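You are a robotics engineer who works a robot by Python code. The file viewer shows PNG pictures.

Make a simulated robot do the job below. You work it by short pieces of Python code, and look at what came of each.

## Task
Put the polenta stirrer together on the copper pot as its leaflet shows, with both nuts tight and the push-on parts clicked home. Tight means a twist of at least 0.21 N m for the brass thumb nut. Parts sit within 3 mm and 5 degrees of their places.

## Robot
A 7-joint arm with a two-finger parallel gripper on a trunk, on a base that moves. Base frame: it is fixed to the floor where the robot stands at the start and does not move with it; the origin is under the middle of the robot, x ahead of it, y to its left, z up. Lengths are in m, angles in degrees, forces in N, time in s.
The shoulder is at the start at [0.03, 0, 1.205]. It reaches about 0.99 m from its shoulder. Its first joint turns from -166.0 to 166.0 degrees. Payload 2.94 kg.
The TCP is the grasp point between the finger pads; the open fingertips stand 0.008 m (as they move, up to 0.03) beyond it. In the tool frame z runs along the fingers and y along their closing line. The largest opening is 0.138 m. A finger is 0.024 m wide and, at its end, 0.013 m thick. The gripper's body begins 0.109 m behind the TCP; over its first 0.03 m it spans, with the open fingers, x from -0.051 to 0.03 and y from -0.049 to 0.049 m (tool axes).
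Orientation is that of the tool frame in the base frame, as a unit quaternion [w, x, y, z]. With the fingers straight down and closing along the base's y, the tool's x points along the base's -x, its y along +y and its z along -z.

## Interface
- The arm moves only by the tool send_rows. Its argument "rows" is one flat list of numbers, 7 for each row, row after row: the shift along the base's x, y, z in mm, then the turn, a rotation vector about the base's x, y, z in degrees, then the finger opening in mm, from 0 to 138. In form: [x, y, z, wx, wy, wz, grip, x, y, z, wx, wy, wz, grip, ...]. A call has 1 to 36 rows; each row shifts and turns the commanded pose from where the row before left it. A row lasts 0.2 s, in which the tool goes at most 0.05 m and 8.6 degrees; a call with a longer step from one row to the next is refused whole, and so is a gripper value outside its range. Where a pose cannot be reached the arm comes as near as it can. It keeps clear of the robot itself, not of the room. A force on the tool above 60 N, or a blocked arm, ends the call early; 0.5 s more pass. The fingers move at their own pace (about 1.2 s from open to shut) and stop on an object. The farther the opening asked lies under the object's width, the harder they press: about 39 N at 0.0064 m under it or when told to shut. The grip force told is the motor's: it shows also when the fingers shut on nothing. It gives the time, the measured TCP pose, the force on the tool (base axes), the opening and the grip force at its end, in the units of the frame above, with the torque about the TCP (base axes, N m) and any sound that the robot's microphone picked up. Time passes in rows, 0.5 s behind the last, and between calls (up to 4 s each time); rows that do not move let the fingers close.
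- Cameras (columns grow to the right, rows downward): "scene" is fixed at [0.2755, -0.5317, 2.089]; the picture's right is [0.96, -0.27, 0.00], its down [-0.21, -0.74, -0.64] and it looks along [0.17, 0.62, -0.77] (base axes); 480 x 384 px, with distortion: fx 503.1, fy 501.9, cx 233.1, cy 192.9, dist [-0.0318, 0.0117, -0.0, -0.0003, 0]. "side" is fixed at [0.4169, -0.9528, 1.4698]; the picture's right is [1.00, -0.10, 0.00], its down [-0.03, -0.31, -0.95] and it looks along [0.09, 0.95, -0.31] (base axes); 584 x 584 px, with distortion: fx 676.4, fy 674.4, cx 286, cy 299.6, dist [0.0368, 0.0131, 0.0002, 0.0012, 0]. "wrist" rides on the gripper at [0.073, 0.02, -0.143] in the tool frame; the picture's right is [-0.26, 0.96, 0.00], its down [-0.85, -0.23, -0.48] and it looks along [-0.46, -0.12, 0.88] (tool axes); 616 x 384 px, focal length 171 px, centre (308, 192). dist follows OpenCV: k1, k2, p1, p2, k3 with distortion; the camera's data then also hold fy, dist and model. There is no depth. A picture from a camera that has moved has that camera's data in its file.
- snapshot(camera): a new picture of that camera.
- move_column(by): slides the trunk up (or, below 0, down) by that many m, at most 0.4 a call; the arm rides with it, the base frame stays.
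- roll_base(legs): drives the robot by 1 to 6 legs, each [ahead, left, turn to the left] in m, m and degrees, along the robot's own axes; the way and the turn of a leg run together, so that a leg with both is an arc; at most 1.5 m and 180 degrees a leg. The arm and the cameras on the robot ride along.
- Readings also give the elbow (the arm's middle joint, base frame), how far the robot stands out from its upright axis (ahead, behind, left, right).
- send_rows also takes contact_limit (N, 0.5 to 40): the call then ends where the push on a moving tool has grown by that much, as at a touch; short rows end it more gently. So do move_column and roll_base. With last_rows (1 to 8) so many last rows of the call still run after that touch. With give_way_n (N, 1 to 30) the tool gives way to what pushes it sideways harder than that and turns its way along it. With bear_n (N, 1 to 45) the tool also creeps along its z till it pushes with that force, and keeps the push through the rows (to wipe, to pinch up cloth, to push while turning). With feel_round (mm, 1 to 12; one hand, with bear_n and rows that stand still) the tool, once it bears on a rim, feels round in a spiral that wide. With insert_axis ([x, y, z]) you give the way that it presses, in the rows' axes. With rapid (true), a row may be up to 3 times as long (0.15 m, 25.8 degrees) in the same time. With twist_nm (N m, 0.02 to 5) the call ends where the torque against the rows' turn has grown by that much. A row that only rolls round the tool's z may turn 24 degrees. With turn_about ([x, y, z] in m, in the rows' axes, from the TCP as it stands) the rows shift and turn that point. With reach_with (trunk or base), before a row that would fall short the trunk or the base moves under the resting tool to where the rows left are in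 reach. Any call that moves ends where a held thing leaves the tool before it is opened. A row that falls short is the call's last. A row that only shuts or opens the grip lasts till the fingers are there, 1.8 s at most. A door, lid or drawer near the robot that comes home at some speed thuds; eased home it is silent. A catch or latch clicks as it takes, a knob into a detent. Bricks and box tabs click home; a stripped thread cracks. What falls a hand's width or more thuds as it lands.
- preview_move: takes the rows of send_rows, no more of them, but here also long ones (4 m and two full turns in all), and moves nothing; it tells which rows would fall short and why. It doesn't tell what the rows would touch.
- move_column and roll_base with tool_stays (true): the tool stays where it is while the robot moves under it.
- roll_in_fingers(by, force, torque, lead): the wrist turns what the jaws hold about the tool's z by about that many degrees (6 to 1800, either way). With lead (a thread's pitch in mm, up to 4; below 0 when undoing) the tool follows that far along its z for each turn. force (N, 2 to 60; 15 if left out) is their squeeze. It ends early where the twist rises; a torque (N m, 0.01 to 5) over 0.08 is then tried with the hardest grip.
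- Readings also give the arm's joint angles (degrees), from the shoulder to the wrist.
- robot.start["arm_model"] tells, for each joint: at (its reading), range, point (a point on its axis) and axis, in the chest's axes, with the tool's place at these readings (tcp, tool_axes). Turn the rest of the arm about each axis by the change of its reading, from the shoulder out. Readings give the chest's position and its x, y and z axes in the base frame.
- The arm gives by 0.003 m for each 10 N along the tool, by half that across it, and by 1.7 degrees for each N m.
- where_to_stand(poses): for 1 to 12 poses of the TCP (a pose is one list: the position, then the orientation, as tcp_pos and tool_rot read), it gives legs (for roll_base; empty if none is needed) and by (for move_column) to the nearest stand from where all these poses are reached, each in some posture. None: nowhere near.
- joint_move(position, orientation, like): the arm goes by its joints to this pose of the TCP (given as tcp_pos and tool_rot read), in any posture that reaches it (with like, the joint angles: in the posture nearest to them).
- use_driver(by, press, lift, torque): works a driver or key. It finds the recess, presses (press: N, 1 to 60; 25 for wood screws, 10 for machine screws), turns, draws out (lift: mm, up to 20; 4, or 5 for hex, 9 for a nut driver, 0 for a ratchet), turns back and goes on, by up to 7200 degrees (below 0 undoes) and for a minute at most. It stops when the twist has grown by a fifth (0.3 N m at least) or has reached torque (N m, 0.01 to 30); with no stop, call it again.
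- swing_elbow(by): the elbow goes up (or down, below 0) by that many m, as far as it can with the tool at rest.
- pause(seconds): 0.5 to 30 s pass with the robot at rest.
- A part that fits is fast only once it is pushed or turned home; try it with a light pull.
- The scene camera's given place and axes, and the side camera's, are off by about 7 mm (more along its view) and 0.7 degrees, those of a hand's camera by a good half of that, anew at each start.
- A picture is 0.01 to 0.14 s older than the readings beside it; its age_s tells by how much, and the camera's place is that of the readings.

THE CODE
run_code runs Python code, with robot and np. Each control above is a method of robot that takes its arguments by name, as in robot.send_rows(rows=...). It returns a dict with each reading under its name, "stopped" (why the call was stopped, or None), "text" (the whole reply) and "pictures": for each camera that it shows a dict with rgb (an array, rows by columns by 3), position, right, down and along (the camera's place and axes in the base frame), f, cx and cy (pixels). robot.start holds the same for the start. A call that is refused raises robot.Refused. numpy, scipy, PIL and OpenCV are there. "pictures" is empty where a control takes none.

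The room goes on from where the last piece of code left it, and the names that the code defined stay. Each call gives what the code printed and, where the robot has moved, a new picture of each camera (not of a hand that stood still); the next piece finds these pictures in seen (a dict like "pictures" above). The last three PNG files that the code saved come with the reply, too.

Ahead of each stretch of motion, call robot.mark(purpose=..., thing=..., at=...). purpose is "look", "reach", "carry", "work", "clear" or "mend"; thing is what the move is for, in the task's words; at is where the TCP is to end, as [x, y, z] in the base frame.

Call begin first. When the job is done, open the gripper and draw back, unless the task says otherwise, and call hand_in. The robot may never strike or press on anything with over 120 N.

Request:
begin()

```text
The code runs in /workdir/runs/start0.
clock: 0.0
tcp_pos: [0.2713, 0.3354, 1.1947]
tool_rot: [0.0, 0.0, 1.0, 0.001]
force: [-0.9, -0.2, -0.3]
ft_torque: [0.03, 0.04, 0.01]
grip_width: 0.1381
gripper_force: 0.1
joint angles: [-41.1, 6.7, 14.2, 104.2, -1.8, 69.4, 55.8]
elbow: [0.0824, 0.0532, 1.5603]
trunk travel left (down, up): [-0.425, 0.029]
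robot x, y, heading: [-0.0023, 0.0018, 0.0]
stands out: [0.323, 0.283, 0.429, 0.283]
chest position: [0.0003, -0.0002, 1.2052]
chest axes: [[1.0, 0.0, 0.0], [0.0, 1.0, 0.0], [0.0, 0.0, 1.0]]
at 0 s; pictures: scene, wrist, side
```

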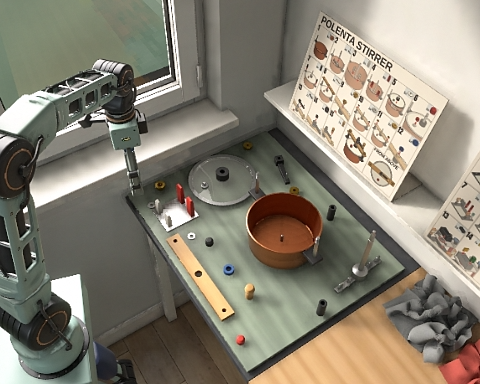

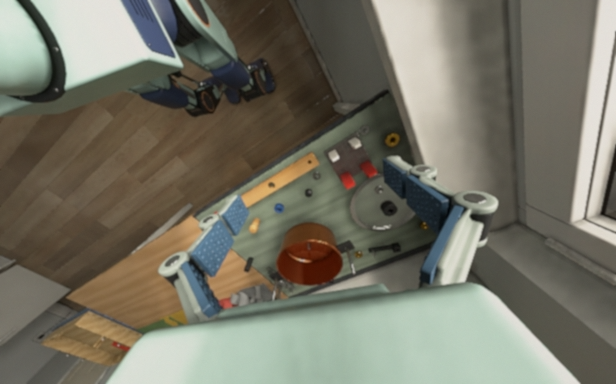

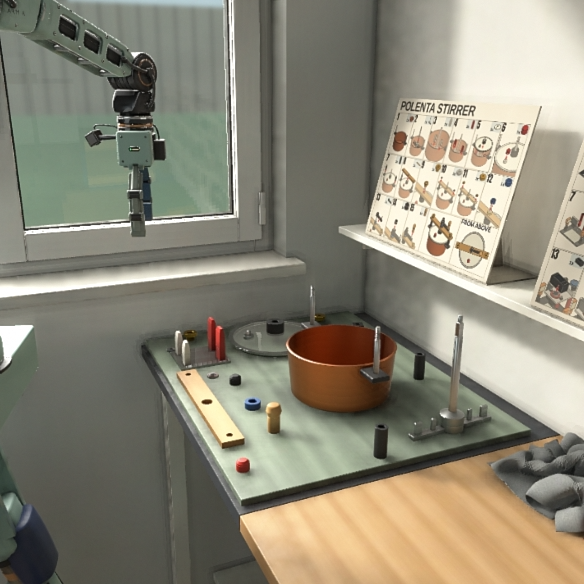

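```python
from PIL import Image
import cv2, os
print(robot.start.keys())
print(robot.start['text'])
print(robot.start['arm_model'])
for k,v in robot.start['pictures'].items():
    print(k,{a:b for a,b in v.items() if a!='rgb'})
def crop(img,box,s,name):
    im=Image.fromarray(img).crop(box)
    im=im.resize((int(im.width*s),int(im.height*s)),Image.LANCZOS); im.save(name); return im
P=robot.start['pictures']
crop(P['side']['rgb'],(355,90,555,290),6,'a.png')
crop(P['scene']['rgb'],(280,5,460,205),6,'b.png')
crop(P['side']['rgb'],(130,270,540,520),3.5,'c.png')
```

```text
dict_keys(['stopped', 'text', 'clock', 'tcp_pos', 'tool_rot', 'force', 'ft_torque', 'grip_width', 'gripper_force', 'joint angles', 'elbow', 'trunk travel left (down, up)', 'robot x, y, heading', 'stands out', 'chest position', 'chest axes', 'pictures', 'arm_model'])
clock: 0.0
tcp_pos: [0.2713, 0.3354, 1.1947]
tool_rot: [0.0, 0.0, 1.0, 0.001]
force: [-0.9, -0.2, -0.3]
ft_torque: [0.03, 0.04, 0.01]
grip_width: 0.1381
gripper_force: 0.1
joint angles: [-41.1, 6.7, 14.2, 104.2, -1.8, 69.4, 55.8]
elbow: [0.0824, 0.0532, 1.5603]
trunk travel left (down, up): [-0.425, 0.029]
robot x, y, heading: [-0.0023, 0.0018, 0.0]
stands out: [0.323, 0.283, 0.429, 0.283]
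chest position: [0.0003, -0.0002, 1.2052]
chest axes: [[1.0, 0.0, 0.0], [0.0, 1.0, 0.0], [0.0, 0.0, 1.0]]
{'at': [-41.06, 6.66, 14.23, 104.2, -1.75, 69.36, 55.82], 'range': [[-164.0, 164.0], [-84.0, 118.0], [-147.0, 147.0], [2.0, 147.0], [-164.0, 164.0], [-115.0, 115.0], [-172.0, 172.0]], 'point': [[0.03, 0.0, -0.14], [0.03, 0.0, 0.0], [0.0394, 0.0082, 0.1073], [0.0808, 0.0554, 0.3537], [0.1473, 0.1515, 0.3462], [0.2725, 0.3357, 0.2623], [0.2725, 0.3357, 0.1923]], 'axis': [[0.0, 0.0, -1.0], [-0.6568, 0.754, 0.0], [0.0874, 0.0762, 0.9933], [-0.8208, 0.5706, 0.0285], [0.5258, 0.7741, -0.3526], [-0.8272, 0.5619, -0.0001], [0.0001, -0.0001, -1.0]], 'slides': [False, False, False, False, False, False, False], 'tcp': [0.2725, 0.3357, -0.0097], 'tool_axes': [[-1.0, 0.0001, -0.0001], [0.0001, 1.0, -0.0001], [0.0001, -0.0001, -1.0]]}
scene {'position': array([ 0.2755, -0.5317,  2.089 ]), 'right': array([ 0.9623, -0.272 ,  0.    ]), 'down': array([-0.2085, -0.7375, -0.6423]), 'along': array([ 0.1747,  0.6181, -0.7664]), 'f': 503.1, 'cx': 233.1, 'cy': 192.9, 'fy': 501.9, 'dist': array([-0.0318,  0.0117, -0.    , -0.0003,  0.    ]), 'model': 'radial', 'age_s': 0.075}
wrist {'position': array([0.1991, 0.3569, 1.3388]), 'right': array([2.617e-01, 9.651e-01, 2.000e-04]), 'down': array([ 0.8481, -0.2301,  0.4773]), 'along': array([ 0.4606, -0.1248, -0.8788]), 'f': 170.6, 'cx': 308.0, 'cy': 192.0, 'age_s': 0.032}
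side {'position': array([ 0.4169, -0.9528,  1.4698]), 'right': array([ 0.9955, -0.095 ,  0.    ]), 'down': array([-0.0298, -0.3118, -0.9497]), 'along': array([ 0.0902,  0.9454, -0.3132]), 'f': 676.4, 'cx': 286.0, 'cy': 299.6, 'fy': 674.4, 'dist': array([0.0368, 0.0131, 0.0002, 0.0012, 0.    ]), 'model': 'radial', 'age_s': 0.112}
at 0 s; pictures: a.png, b.png, c.png
```

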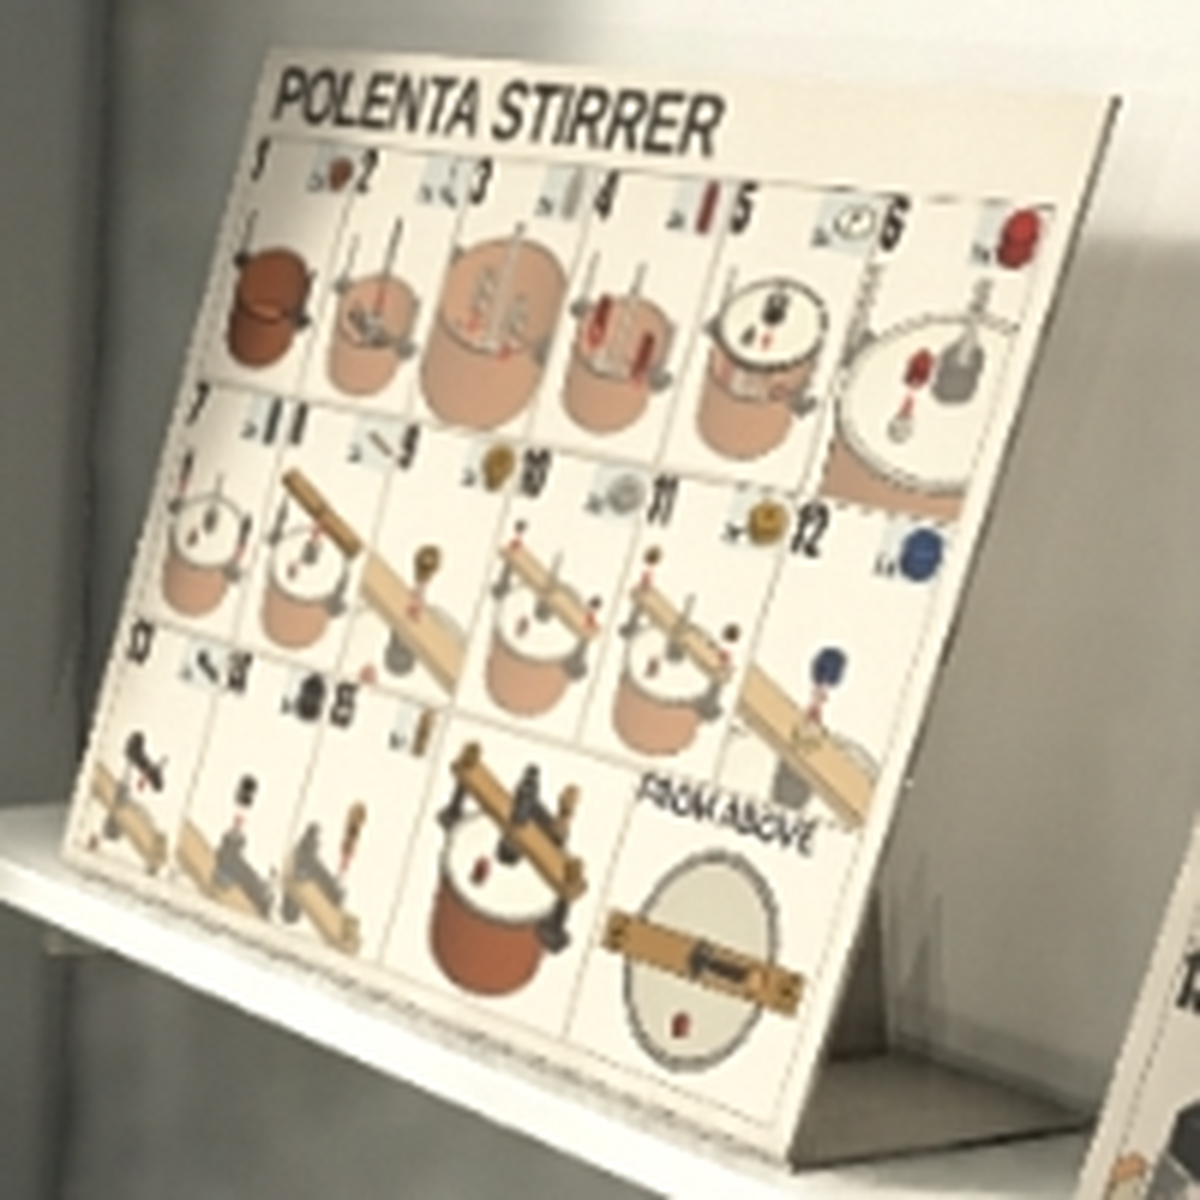

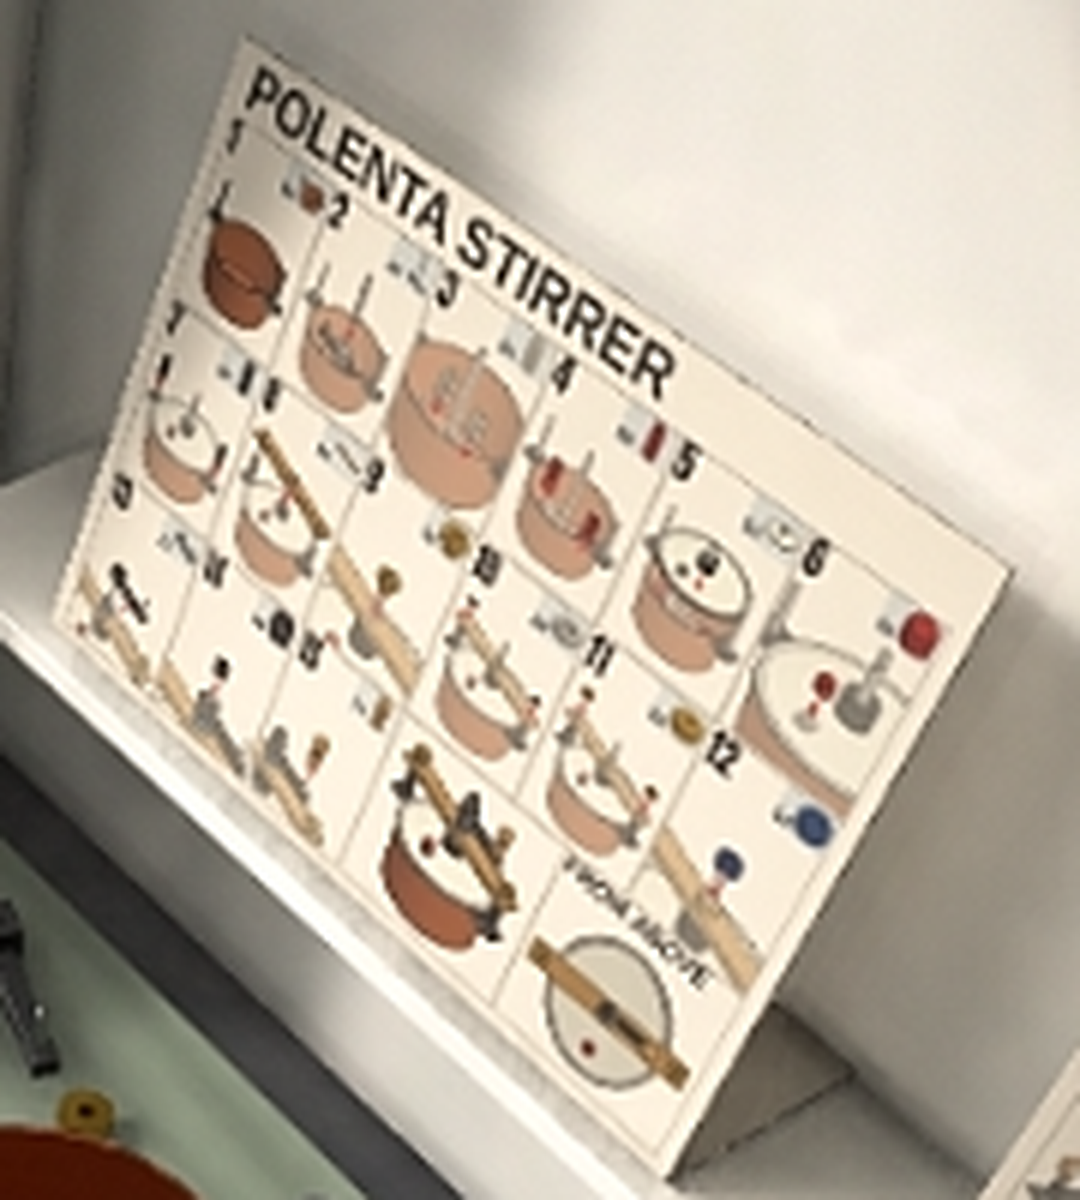

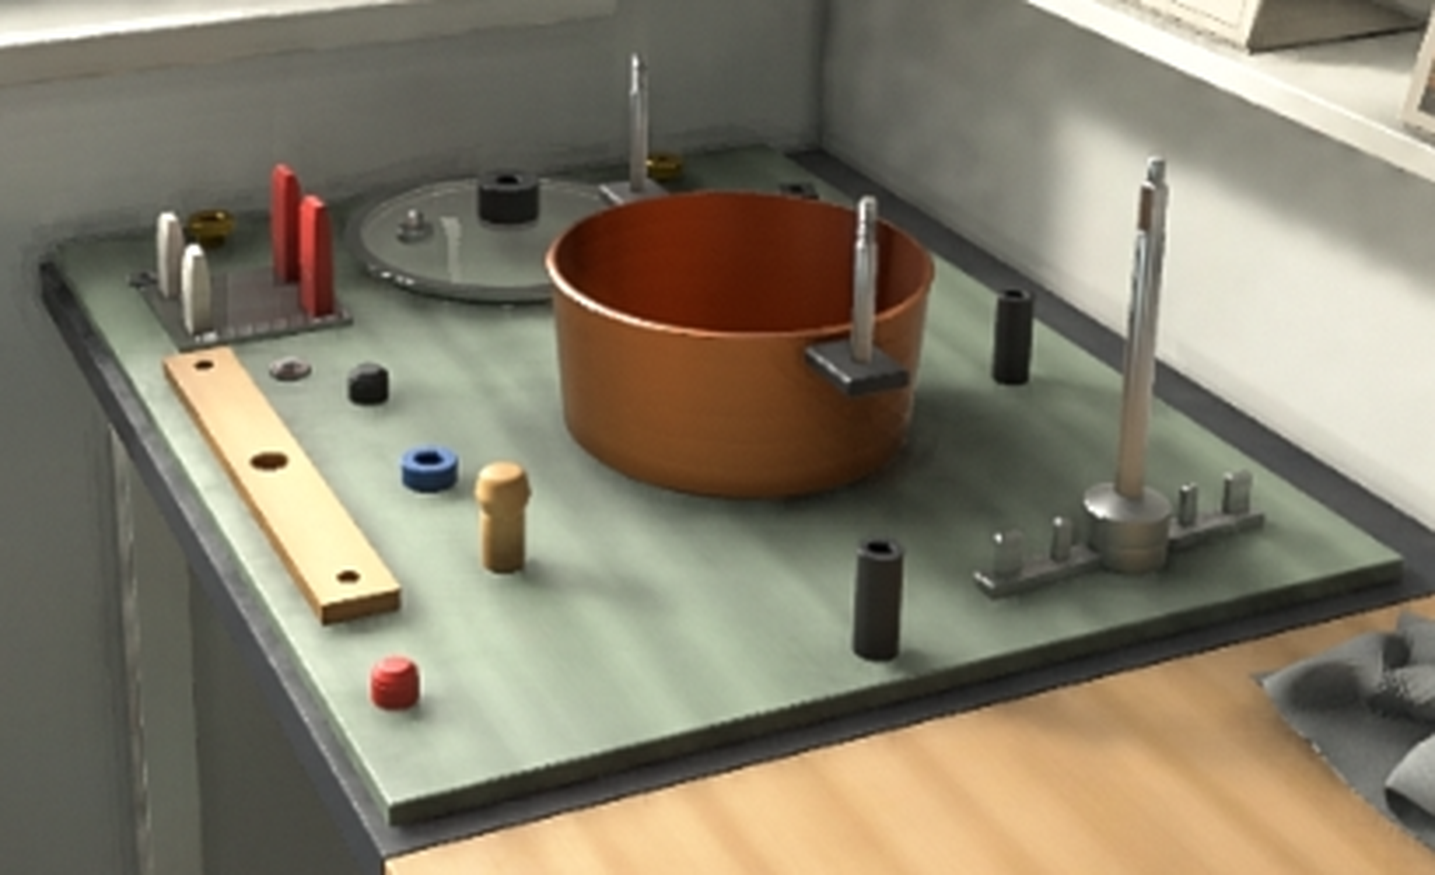

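```python
import time
def snap(cam,n=1):
    ims=[];p=None
    for i in range(n):
        r=robot.snapshot(camera=cam)
        p=r['pictures'][cam]; ims.append(p['rgb'].astype(np.float32))
    p=dict(p); p['raw']=ims; p['rgb']=np.clip(np.mean(ims,0)+.5,0,255).astype(np.uint8); p['mean']=np.mean(ims,0)
    return p
t=time.time()
S0={c:snap(c,6) for c in ['scene','side','wrist']}
print(time.time()-t)
for c in S0: print(c,np.std(S0[c]['raw'],0).mean(), S0[c]['rgb'].shape)
def rect(img,quad,W,H,name):
    M=cv2.getPerspectiveTransform(np.float32(quad),np.float32([[0,0],[W,0],[W,H],[0,H]]))
    o=cv2.warpPerspective(img,M,(W,H),flags=cv2.INTER_CUBIC); Image.fromarray(o).save(name); return o
qs=[(355+270/6-.5,90+50/6-.5),(355+1115/6-.5,90+97/6-.5),(355+790/6-.5,90+1165/6-.5),(355+60/6-.5,90+858/6-.5)]
qc=[(280+247/6-.5,5+35/6-.5),(280+1012/6-.5,5+570/6-.5),(280+668/6-.5,5+1180/6-.5),(280+50/6-.5,5+622/6-.5)]
a=rect(S0['side']['rgb'],qs,1500,1100,'a.png')
b=rect(S0['scene']['rgb'],qc,1500,1100,'b.png')
crop(S0['scene']['rgb'],(115,115,425,384),4.5,'c.png')
```

```text
11.632787466049194
scene 0.6655318 (384, 480, 3)
side 0.6723549 (584, 584, 3)
wrist 4.5216184 (384, 616, 3)
at 0 s; pictures: a.png, b.png, c.png
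```

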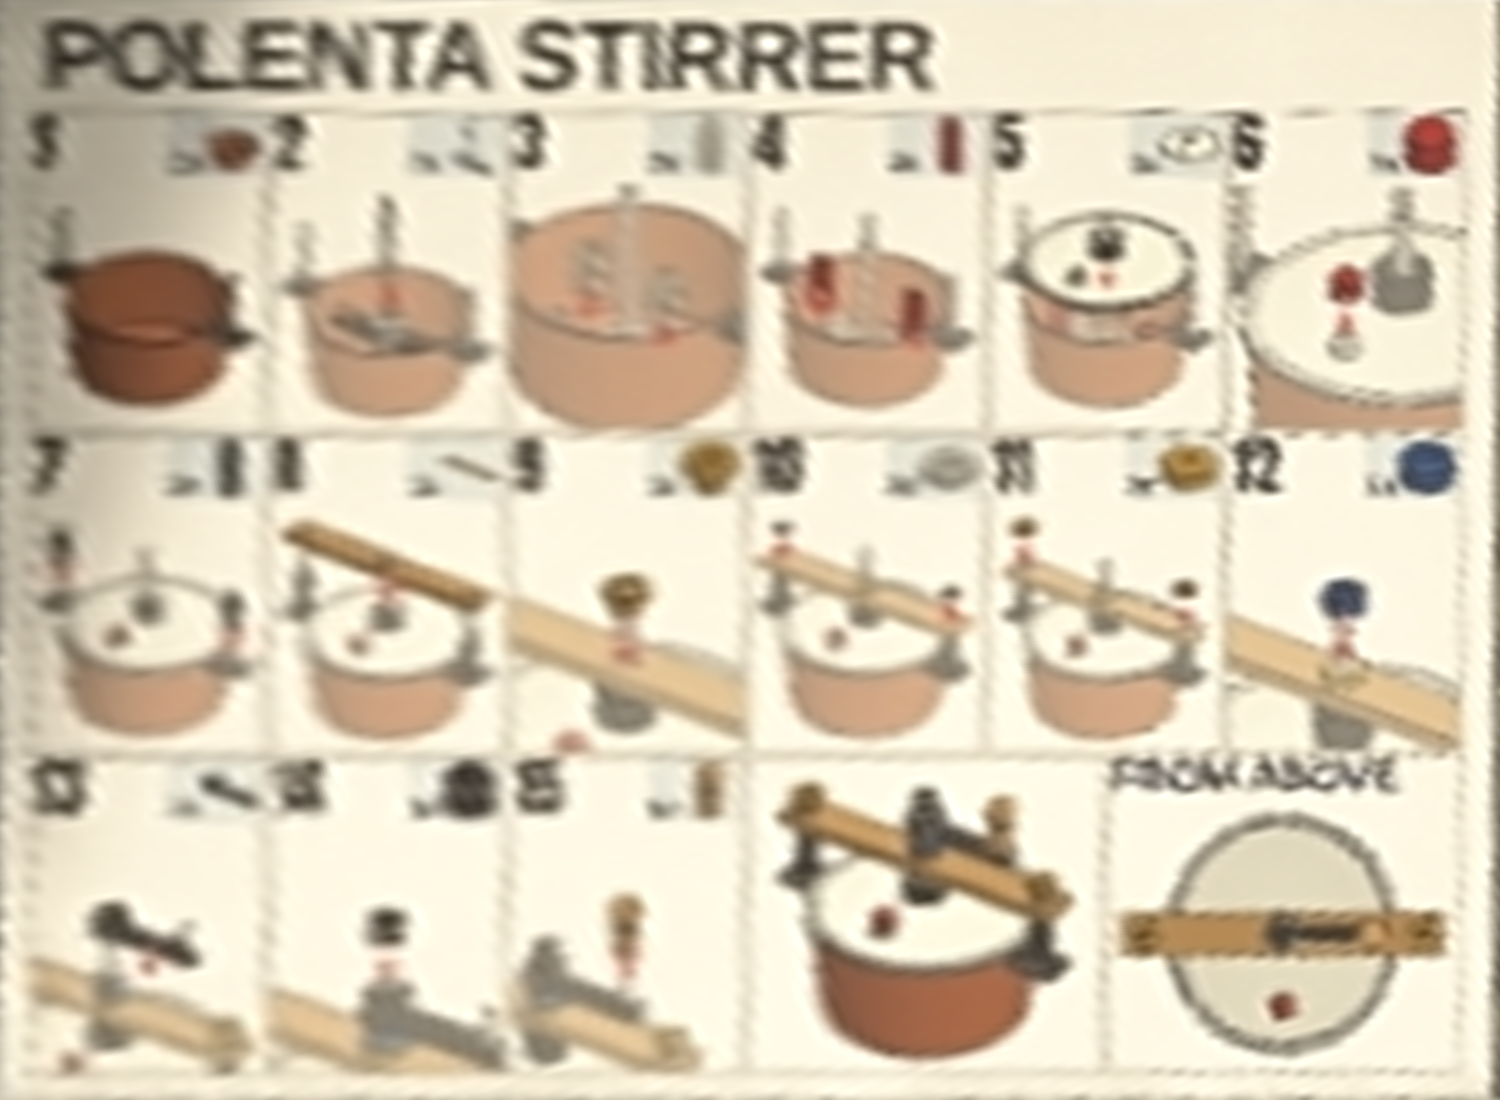

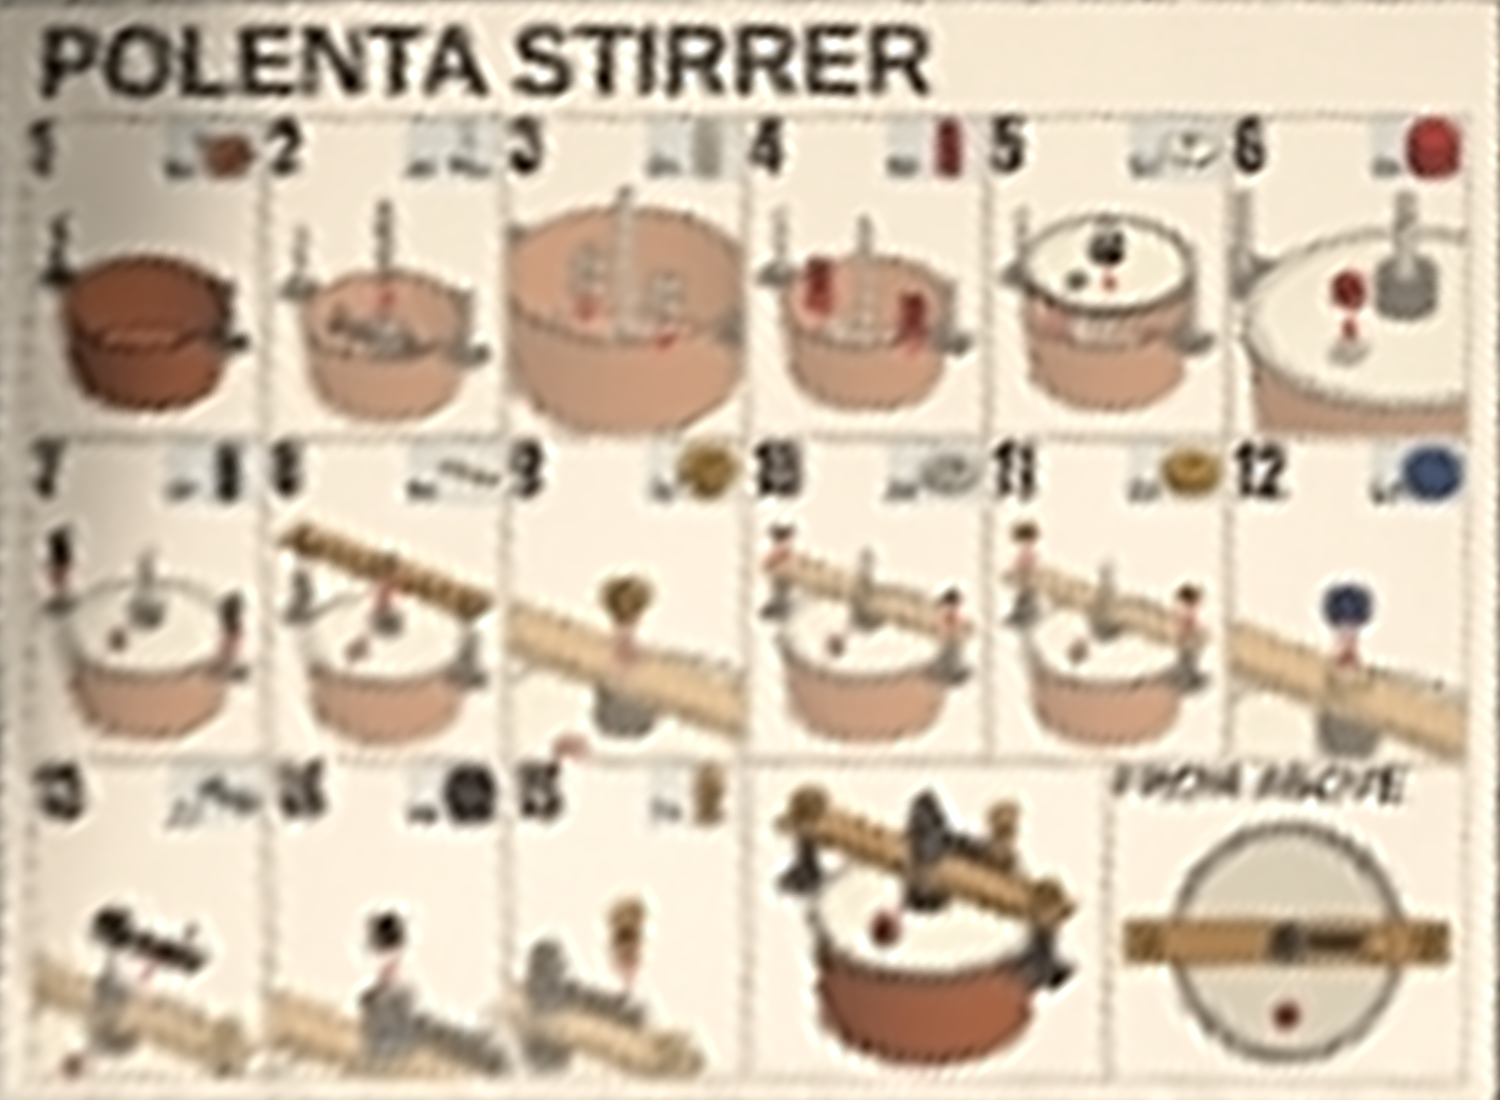

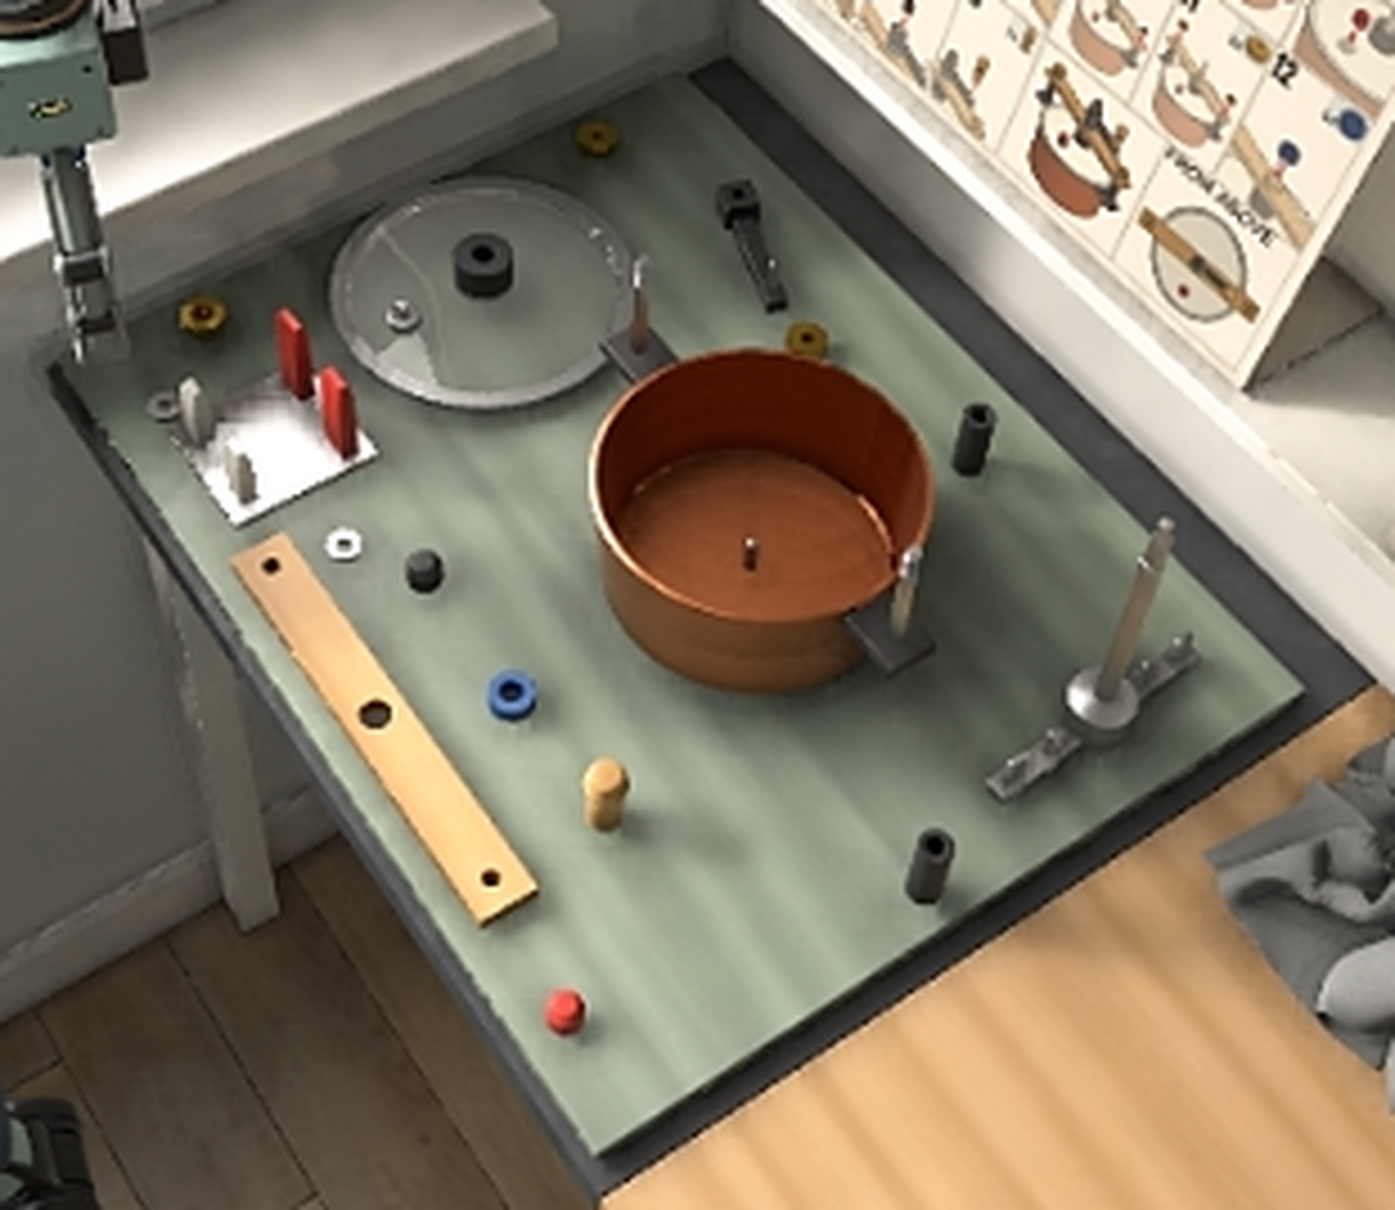

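```python
from scipy.spatial.transform import Rotation as Rot
from scipy.optimize import least_squares
np.set_printoptions(precision=4,suppress=True,linewidth=160)
def camof(p):
    R=np.array([p['right'],p['down'],p['along']],float)
    U,_,Vt=np.linalg.svd(R); R=U@Vt
    return dict(R=R,t=np.array(p['position'],float),fx=p['f'],fy=p.get('fy',p['f']),cx=p['cx'],cy=p['cy'],dist=np.array(p.get('dist',np.zeros(5)),float))
def proj(c,X):
    X=np.atleast_2d(np.array(X,float)); q=(X-c['t'])@c['R'].T
    x=q[:,0]/q[:,2]; y=q[:,1]/q[:,2]; k1,k2,p1,p2,k3=c['dist']; r2=x*x+y*y
    d=1+k1*r2+k2*r2**2+k3*r2**3
    xd=x*d+2*p1*x*y+p2*(r2+2*x*x); yd=y*d+p1*(r2+2*y*y)+2*p2*x*y
    return np.stack([c['fx']*xd+c['cx'],c['fy']*yd+c['cy']],1)
def ray(c,uv):
    K=np.array([[c['fx'],0,c['cx']],[0,c['fy'],c['cy']],[0,0,1.]])
    n=cv2.undistortPoints(np.array(uv,float).reshape(-1,1,2),K,c['dist']).reshape(-1,2)
    d=np.c_[n,np.ones(len(n))]@c['R']; return d/np.linalg.norm(d,axis=1,keepdims=True)
def onz(c,uv,z):
    d=ray(c,uv); s=(z-c['t'][2])/d[:,2]; o=c['t']+d*s[:,None]; return o[0] if len(o)==1 else o
def tri(obs):
    A=np.zeros((3,3));b=np.zeros(3)
    for c,uv in obs:
        d=ray(c,uv)[0]; M=np.eye(3)-np.outer(d,d); A+=M; b+=M@c['t']
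    X=np.linalg.solve(A,b); return X,[proj(c,X)[0]-uv for c,uv in obs]
CS=camof(S0['scene']); CD=camof(S0['side']); CW0=camof(S0['wrist'])
sc=lambda x,y:np.array([115+(x+.5)/4.5-.5,115+(y+.5)/4.5-.5])
sd=lambda x,y:np.array([130+(x+.5)/3.5-.5,270+(y+.5)/3.5-.5])
pts={'postL':(sc(641,258),sd(637,56)),'postR':(sc(912,552),sd(867,199)),'shafttop':(sc(1166,522),sd(1156,160)),
'brL':(sc(271,566),sd(204,365)),'brC':(sc(376,714),sd(269,461)),'brR':(sc(491,878),sd(348,576)),
'blue':(sc(511,690),sd(430,457)),'slv1':(sc(980,413),sd(1014,294)),'slv2':(sc(936,843),sd(880,546)),
'lidhub':(sc(483,254),sd(508,179)),'washer1':(sc(343,545),sd(290,369)),'bush':(sc(203,311),sd(209,217)),'nut1':(sc(597,135),sd(662,160)),
'crank':(sc(737,193),sd(797,189)),'matFR':(sc(595,1152),sd(390,806)),'matBR':(sc(1303,689),sd(1402,561)),'matBL':(sc(685,75),sd(765,146)),'matFL':(sc(58,368),sd(50,243)),
'red':(sc(565,1003),sd(395,665)),'blk':(sc(424,561),sd(368,370)),'knob':(sc(607,770),sd(503,468)),'nip':(sc(402,303),sd(413,211)),
'r1':(sc(287,315),sd(284,168)),'r2':(sc(332,373),sd(314,199)),'w1':(sc(190,382),sd(168,214)),'w2':(sc(235,448),sd(193,246))}
for k,(a,b) in pts.items():
    X,r=tri([(CS,a),(CD,b)]); print(k,X,np.round(r,1).ravel())
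crop(S0['wrist']['rgb'],(200,80,460,320),5,'a.png')
crop(S0['side']['rgb'],(400,300,510,450),8,'b.png')
crop(S0['side']['rgb'],(160,275,330,385),8,'c.png')
```

```text
postL [0.5926 0.3469 1.0673] [ 0.2 -0.1 -0.2  0.1]
postR [0.6703 0.0968 1.069 ] [ 0.5 -0.2 -0.8  0.2]
shafttop [0.7979 0.0597 1.098 ] [ 0.4 -0.1 -0.5  0.2]
brL [0.3385 0.2989 0.9042] [ 0.3 -0.1 -0.4  0.1]
brC [0.3776 0.1759 0.9034] [ 0.2 -0.1 -0.3  0.1]
brR [0.4165 0.0527 0.9027] [ 0.4 -0.2 -0.6  0.1]
blue [0.4609 0.1693 0.9048] [ 0.4 -0.2 -0.7  0.2]
slv1 [0.7995 0.2629 0.9453] [-0.1  0.   0.1 -0. ]
slv2 [ 0.6567 -0.0148  0.9434] [ 0.3 -0.1 -0.5  0.1]
lidhub [0.5282 0.4871 0.9426] [ 0.2 -0.1 -0.2  0.1]
washer1 [0.3869 0.3089 0.895 ] [ 0.3 -0.1 -0.4  0.1]
bush [0.3344 0.5141 0.9132] [-0.1  0.1  0.2 -0. ]
nut1 [0.6475 0.6103 0.9082] [ 0. -0. -0.  0.]
crank [0.7248 0.5172 0.9177] [ 0.2 -0.1 -0.3  0.1]
matFR [ 0.4305 -0.1103  0.8869] [ 0.6 -0.3 -1.   0.3]
matBR [0.9331 0.0452 0.8891] [ 0.3 -0.1 -0.4  0.1]
matBL [0.7331 0.6648 0.8974] [-0.4  0.1  0.6 -0.2]
matFL [0.2317 0.4978 0.905 ] [ 0.2 -0.1 -0.3  0.1]
red [ 0.4359 -0.0327  0.9055] [ 0.4 -0.2 -0.7  0.2]
blk [0.4318 0.2731 0.9088] [ 0.2 -0.1 -0.2  0.1]
knob [0.4933 0.0808 0.9418] [ 0.2 -0.1 -0.4  0.1]
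nip [0.466  0.4704 0.9291] [ 0.  -0.  -0.1  0. ]
r1 [0.3849 0.4453 0.9701] [ 0.2 -0.1 -0.3  0.1]
r2 [0.403  0.3898 0.9694] [ 0.3 -0.1 -0.5  0.1]
w1 [0.314  0.4228 0.9506] [ 0.1 -0.  -0.1  0. ]
w2 [0.332  0.359  0.9539] [ 0.2 -0.1 -0.3  0.1]
at 0 s; pictures: a.png, b.png, c.png
```

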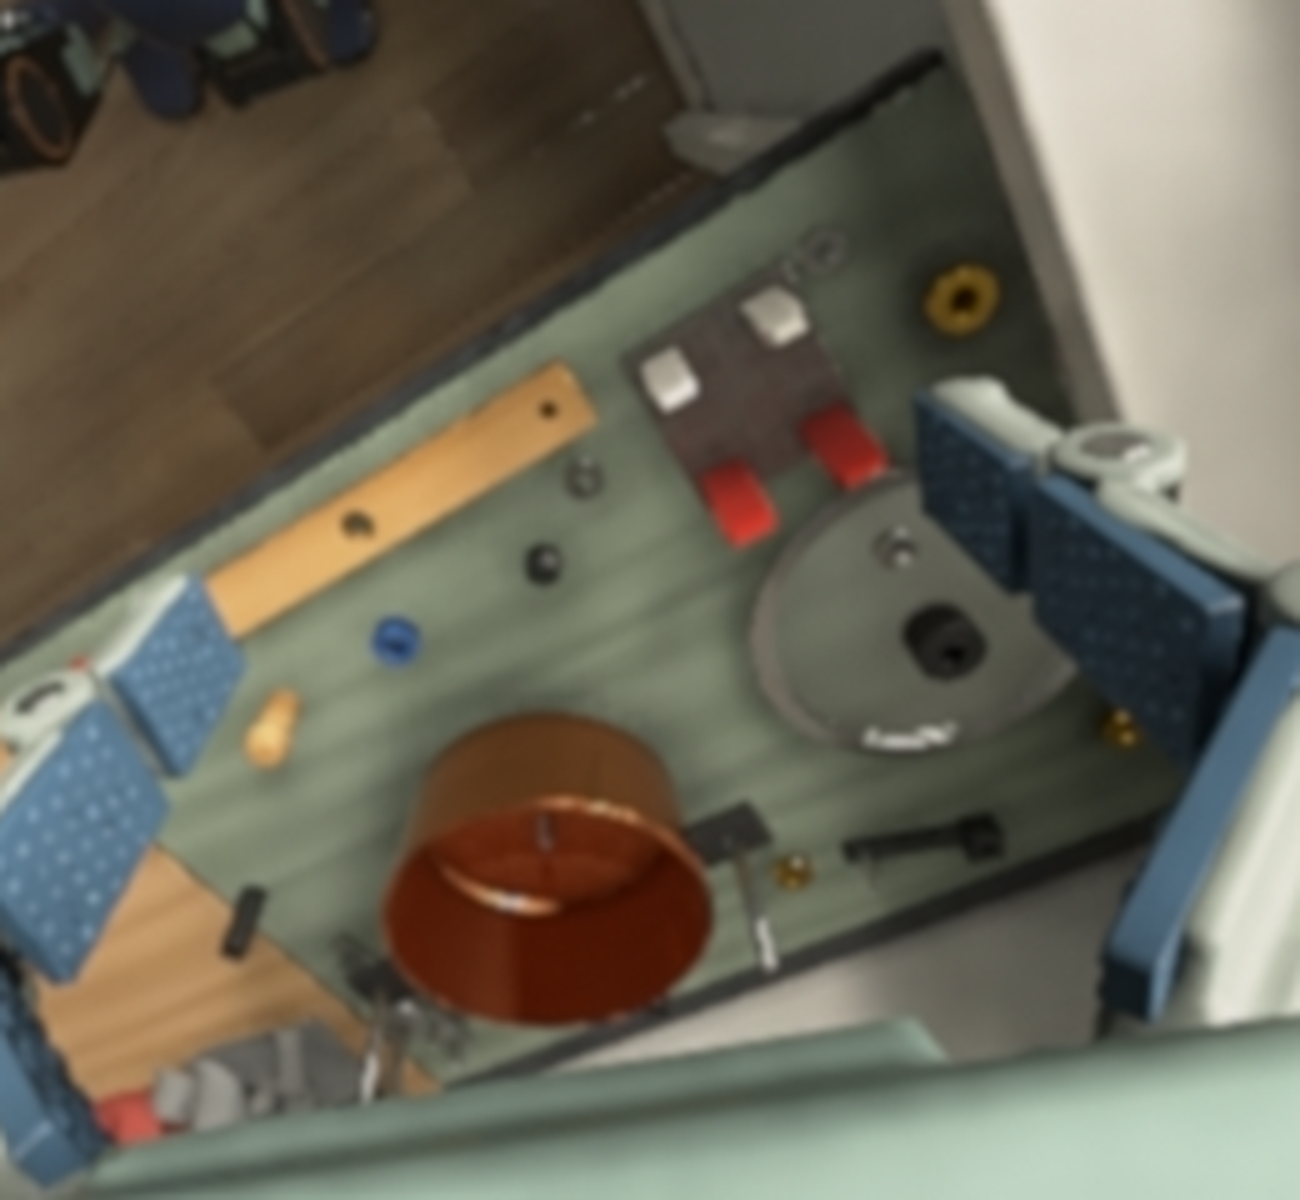

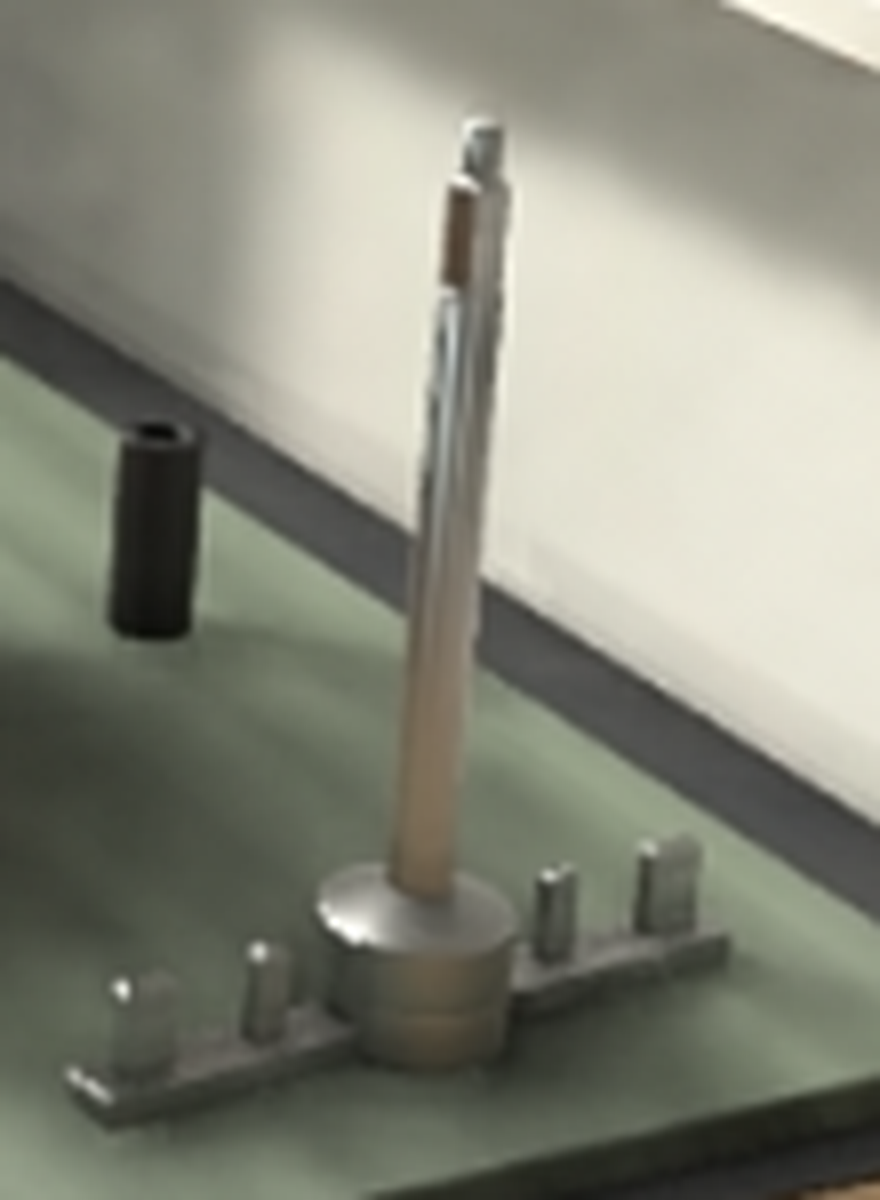

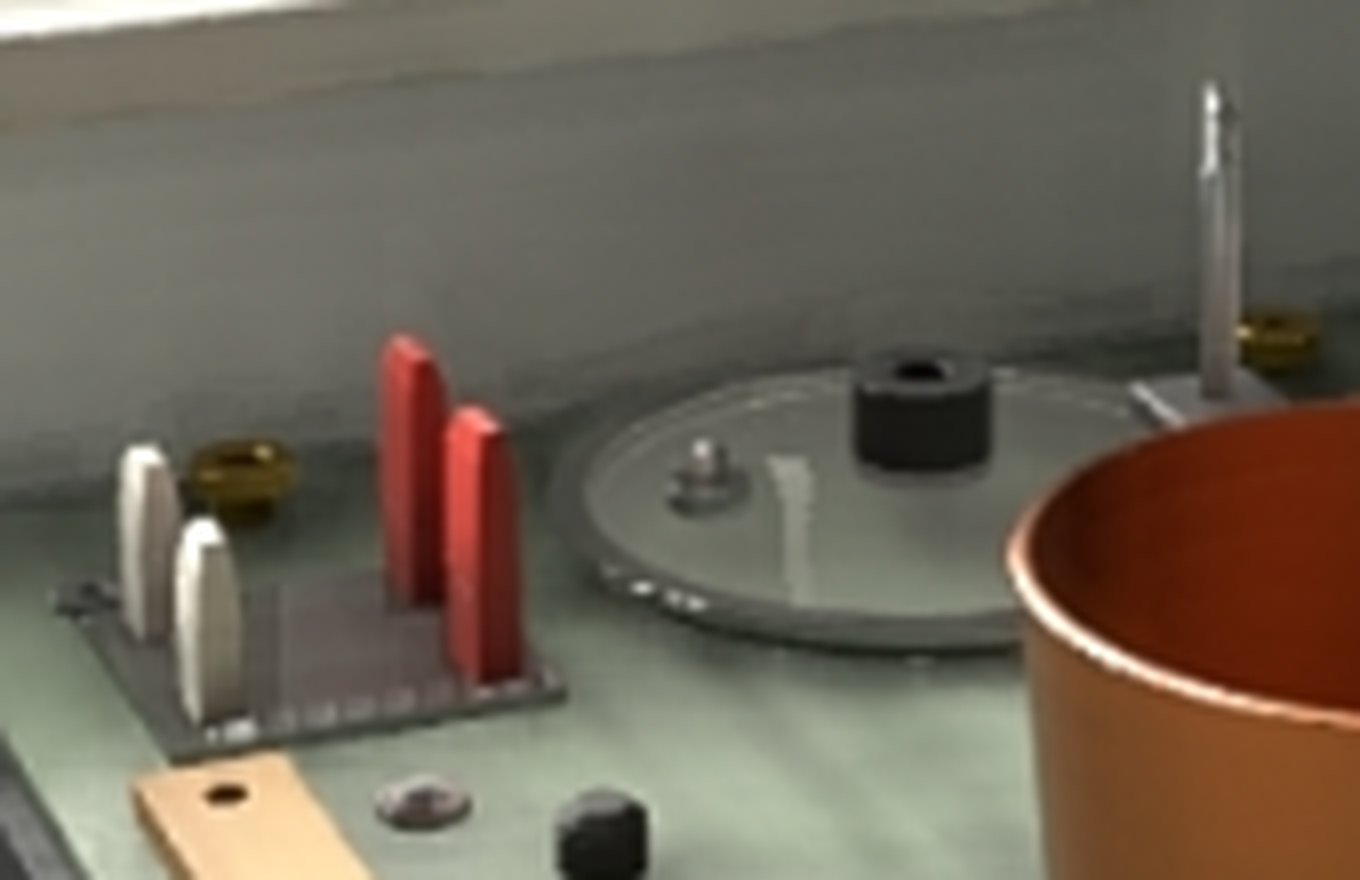

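```python
def grid(img,box,s,name=None,step=10,marks=None,gamma=1.0,lines=None):
    x0,y0,x1,y1=box
    a=np.asarray(img).astype(np.float32)
    M=np.float32([[s,0,-x0*s+(s-1)/2],[0,s,-y0*s+(s-1)/2]])
    o=cv2.warpAffine(a,M,(int((x1-x0)*s),int((y1-y0)*s)),flags=cv2.INTER_CUBIC)
    o=(255*(np.clip(o,0,255)/255)**gamma).astype(np.uint8).copy()
    T=lambda x,y:((x-x0)*s+(s-1)/2,(y-y0)*s+(s-1)/2)
    if step:
        for x in range(int(np.ceil(x0/step))*step,x1,step):
            X=int(round(T(x,0)[0])); cv2.line(o,(X,0),(X,8),(255,255,0),1); cv2.putText(o,str(x),(X-12,20),0,0.4,(255,255,0),1,cv2.LINE_AA)
        for y in range(int(np.ceil(y0/step))*step,y1,step):
            Y=int(round(T(0,y)[1])); cv2.line(o,(0,Y),(8,Y),(255,255,0),1); cv2.putText(o,str(y),(10,Y+4),0,0.4,(255,255,0),1,cv2.LINE_AA)
    if marks is not None:
        for m in np.atleast_2d(marks):
            X,Y=T(*m); 
            if abs(X)<1e4 and abs(Y)<1e4: cv2.drawMarker(o,(int(round(X)),int(round(Y))),(0,255,255),cv2.MARKER_CROSS,9,1)
    if lines is not None:
        for L in lines:
            pp=np.array([T(*m) for m in L]); 
            if np.abs(pp).max()<1e5: cv2.polylines(o,[np.round(pp*16).astype(np.int32)],False,(0,255,0),1,cv2.LINE_AA,4)
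    if name: Image.fromarray(o).save(name)
    return o
grid(S0['scene']['rgb'],(0,40,330,384),4,'a.png',20,gamma=.8)
grid(S0['side']['rgb'],(0,20,400,400),3.5,'b.png',20,gamma=.8)
grid(S0['wrist']['rgb'],(0,0,616,384),2.5,'c.png',20,gamma=.8);
```

```text
at 0 s; pictures: a.png, b.png, c.png
```

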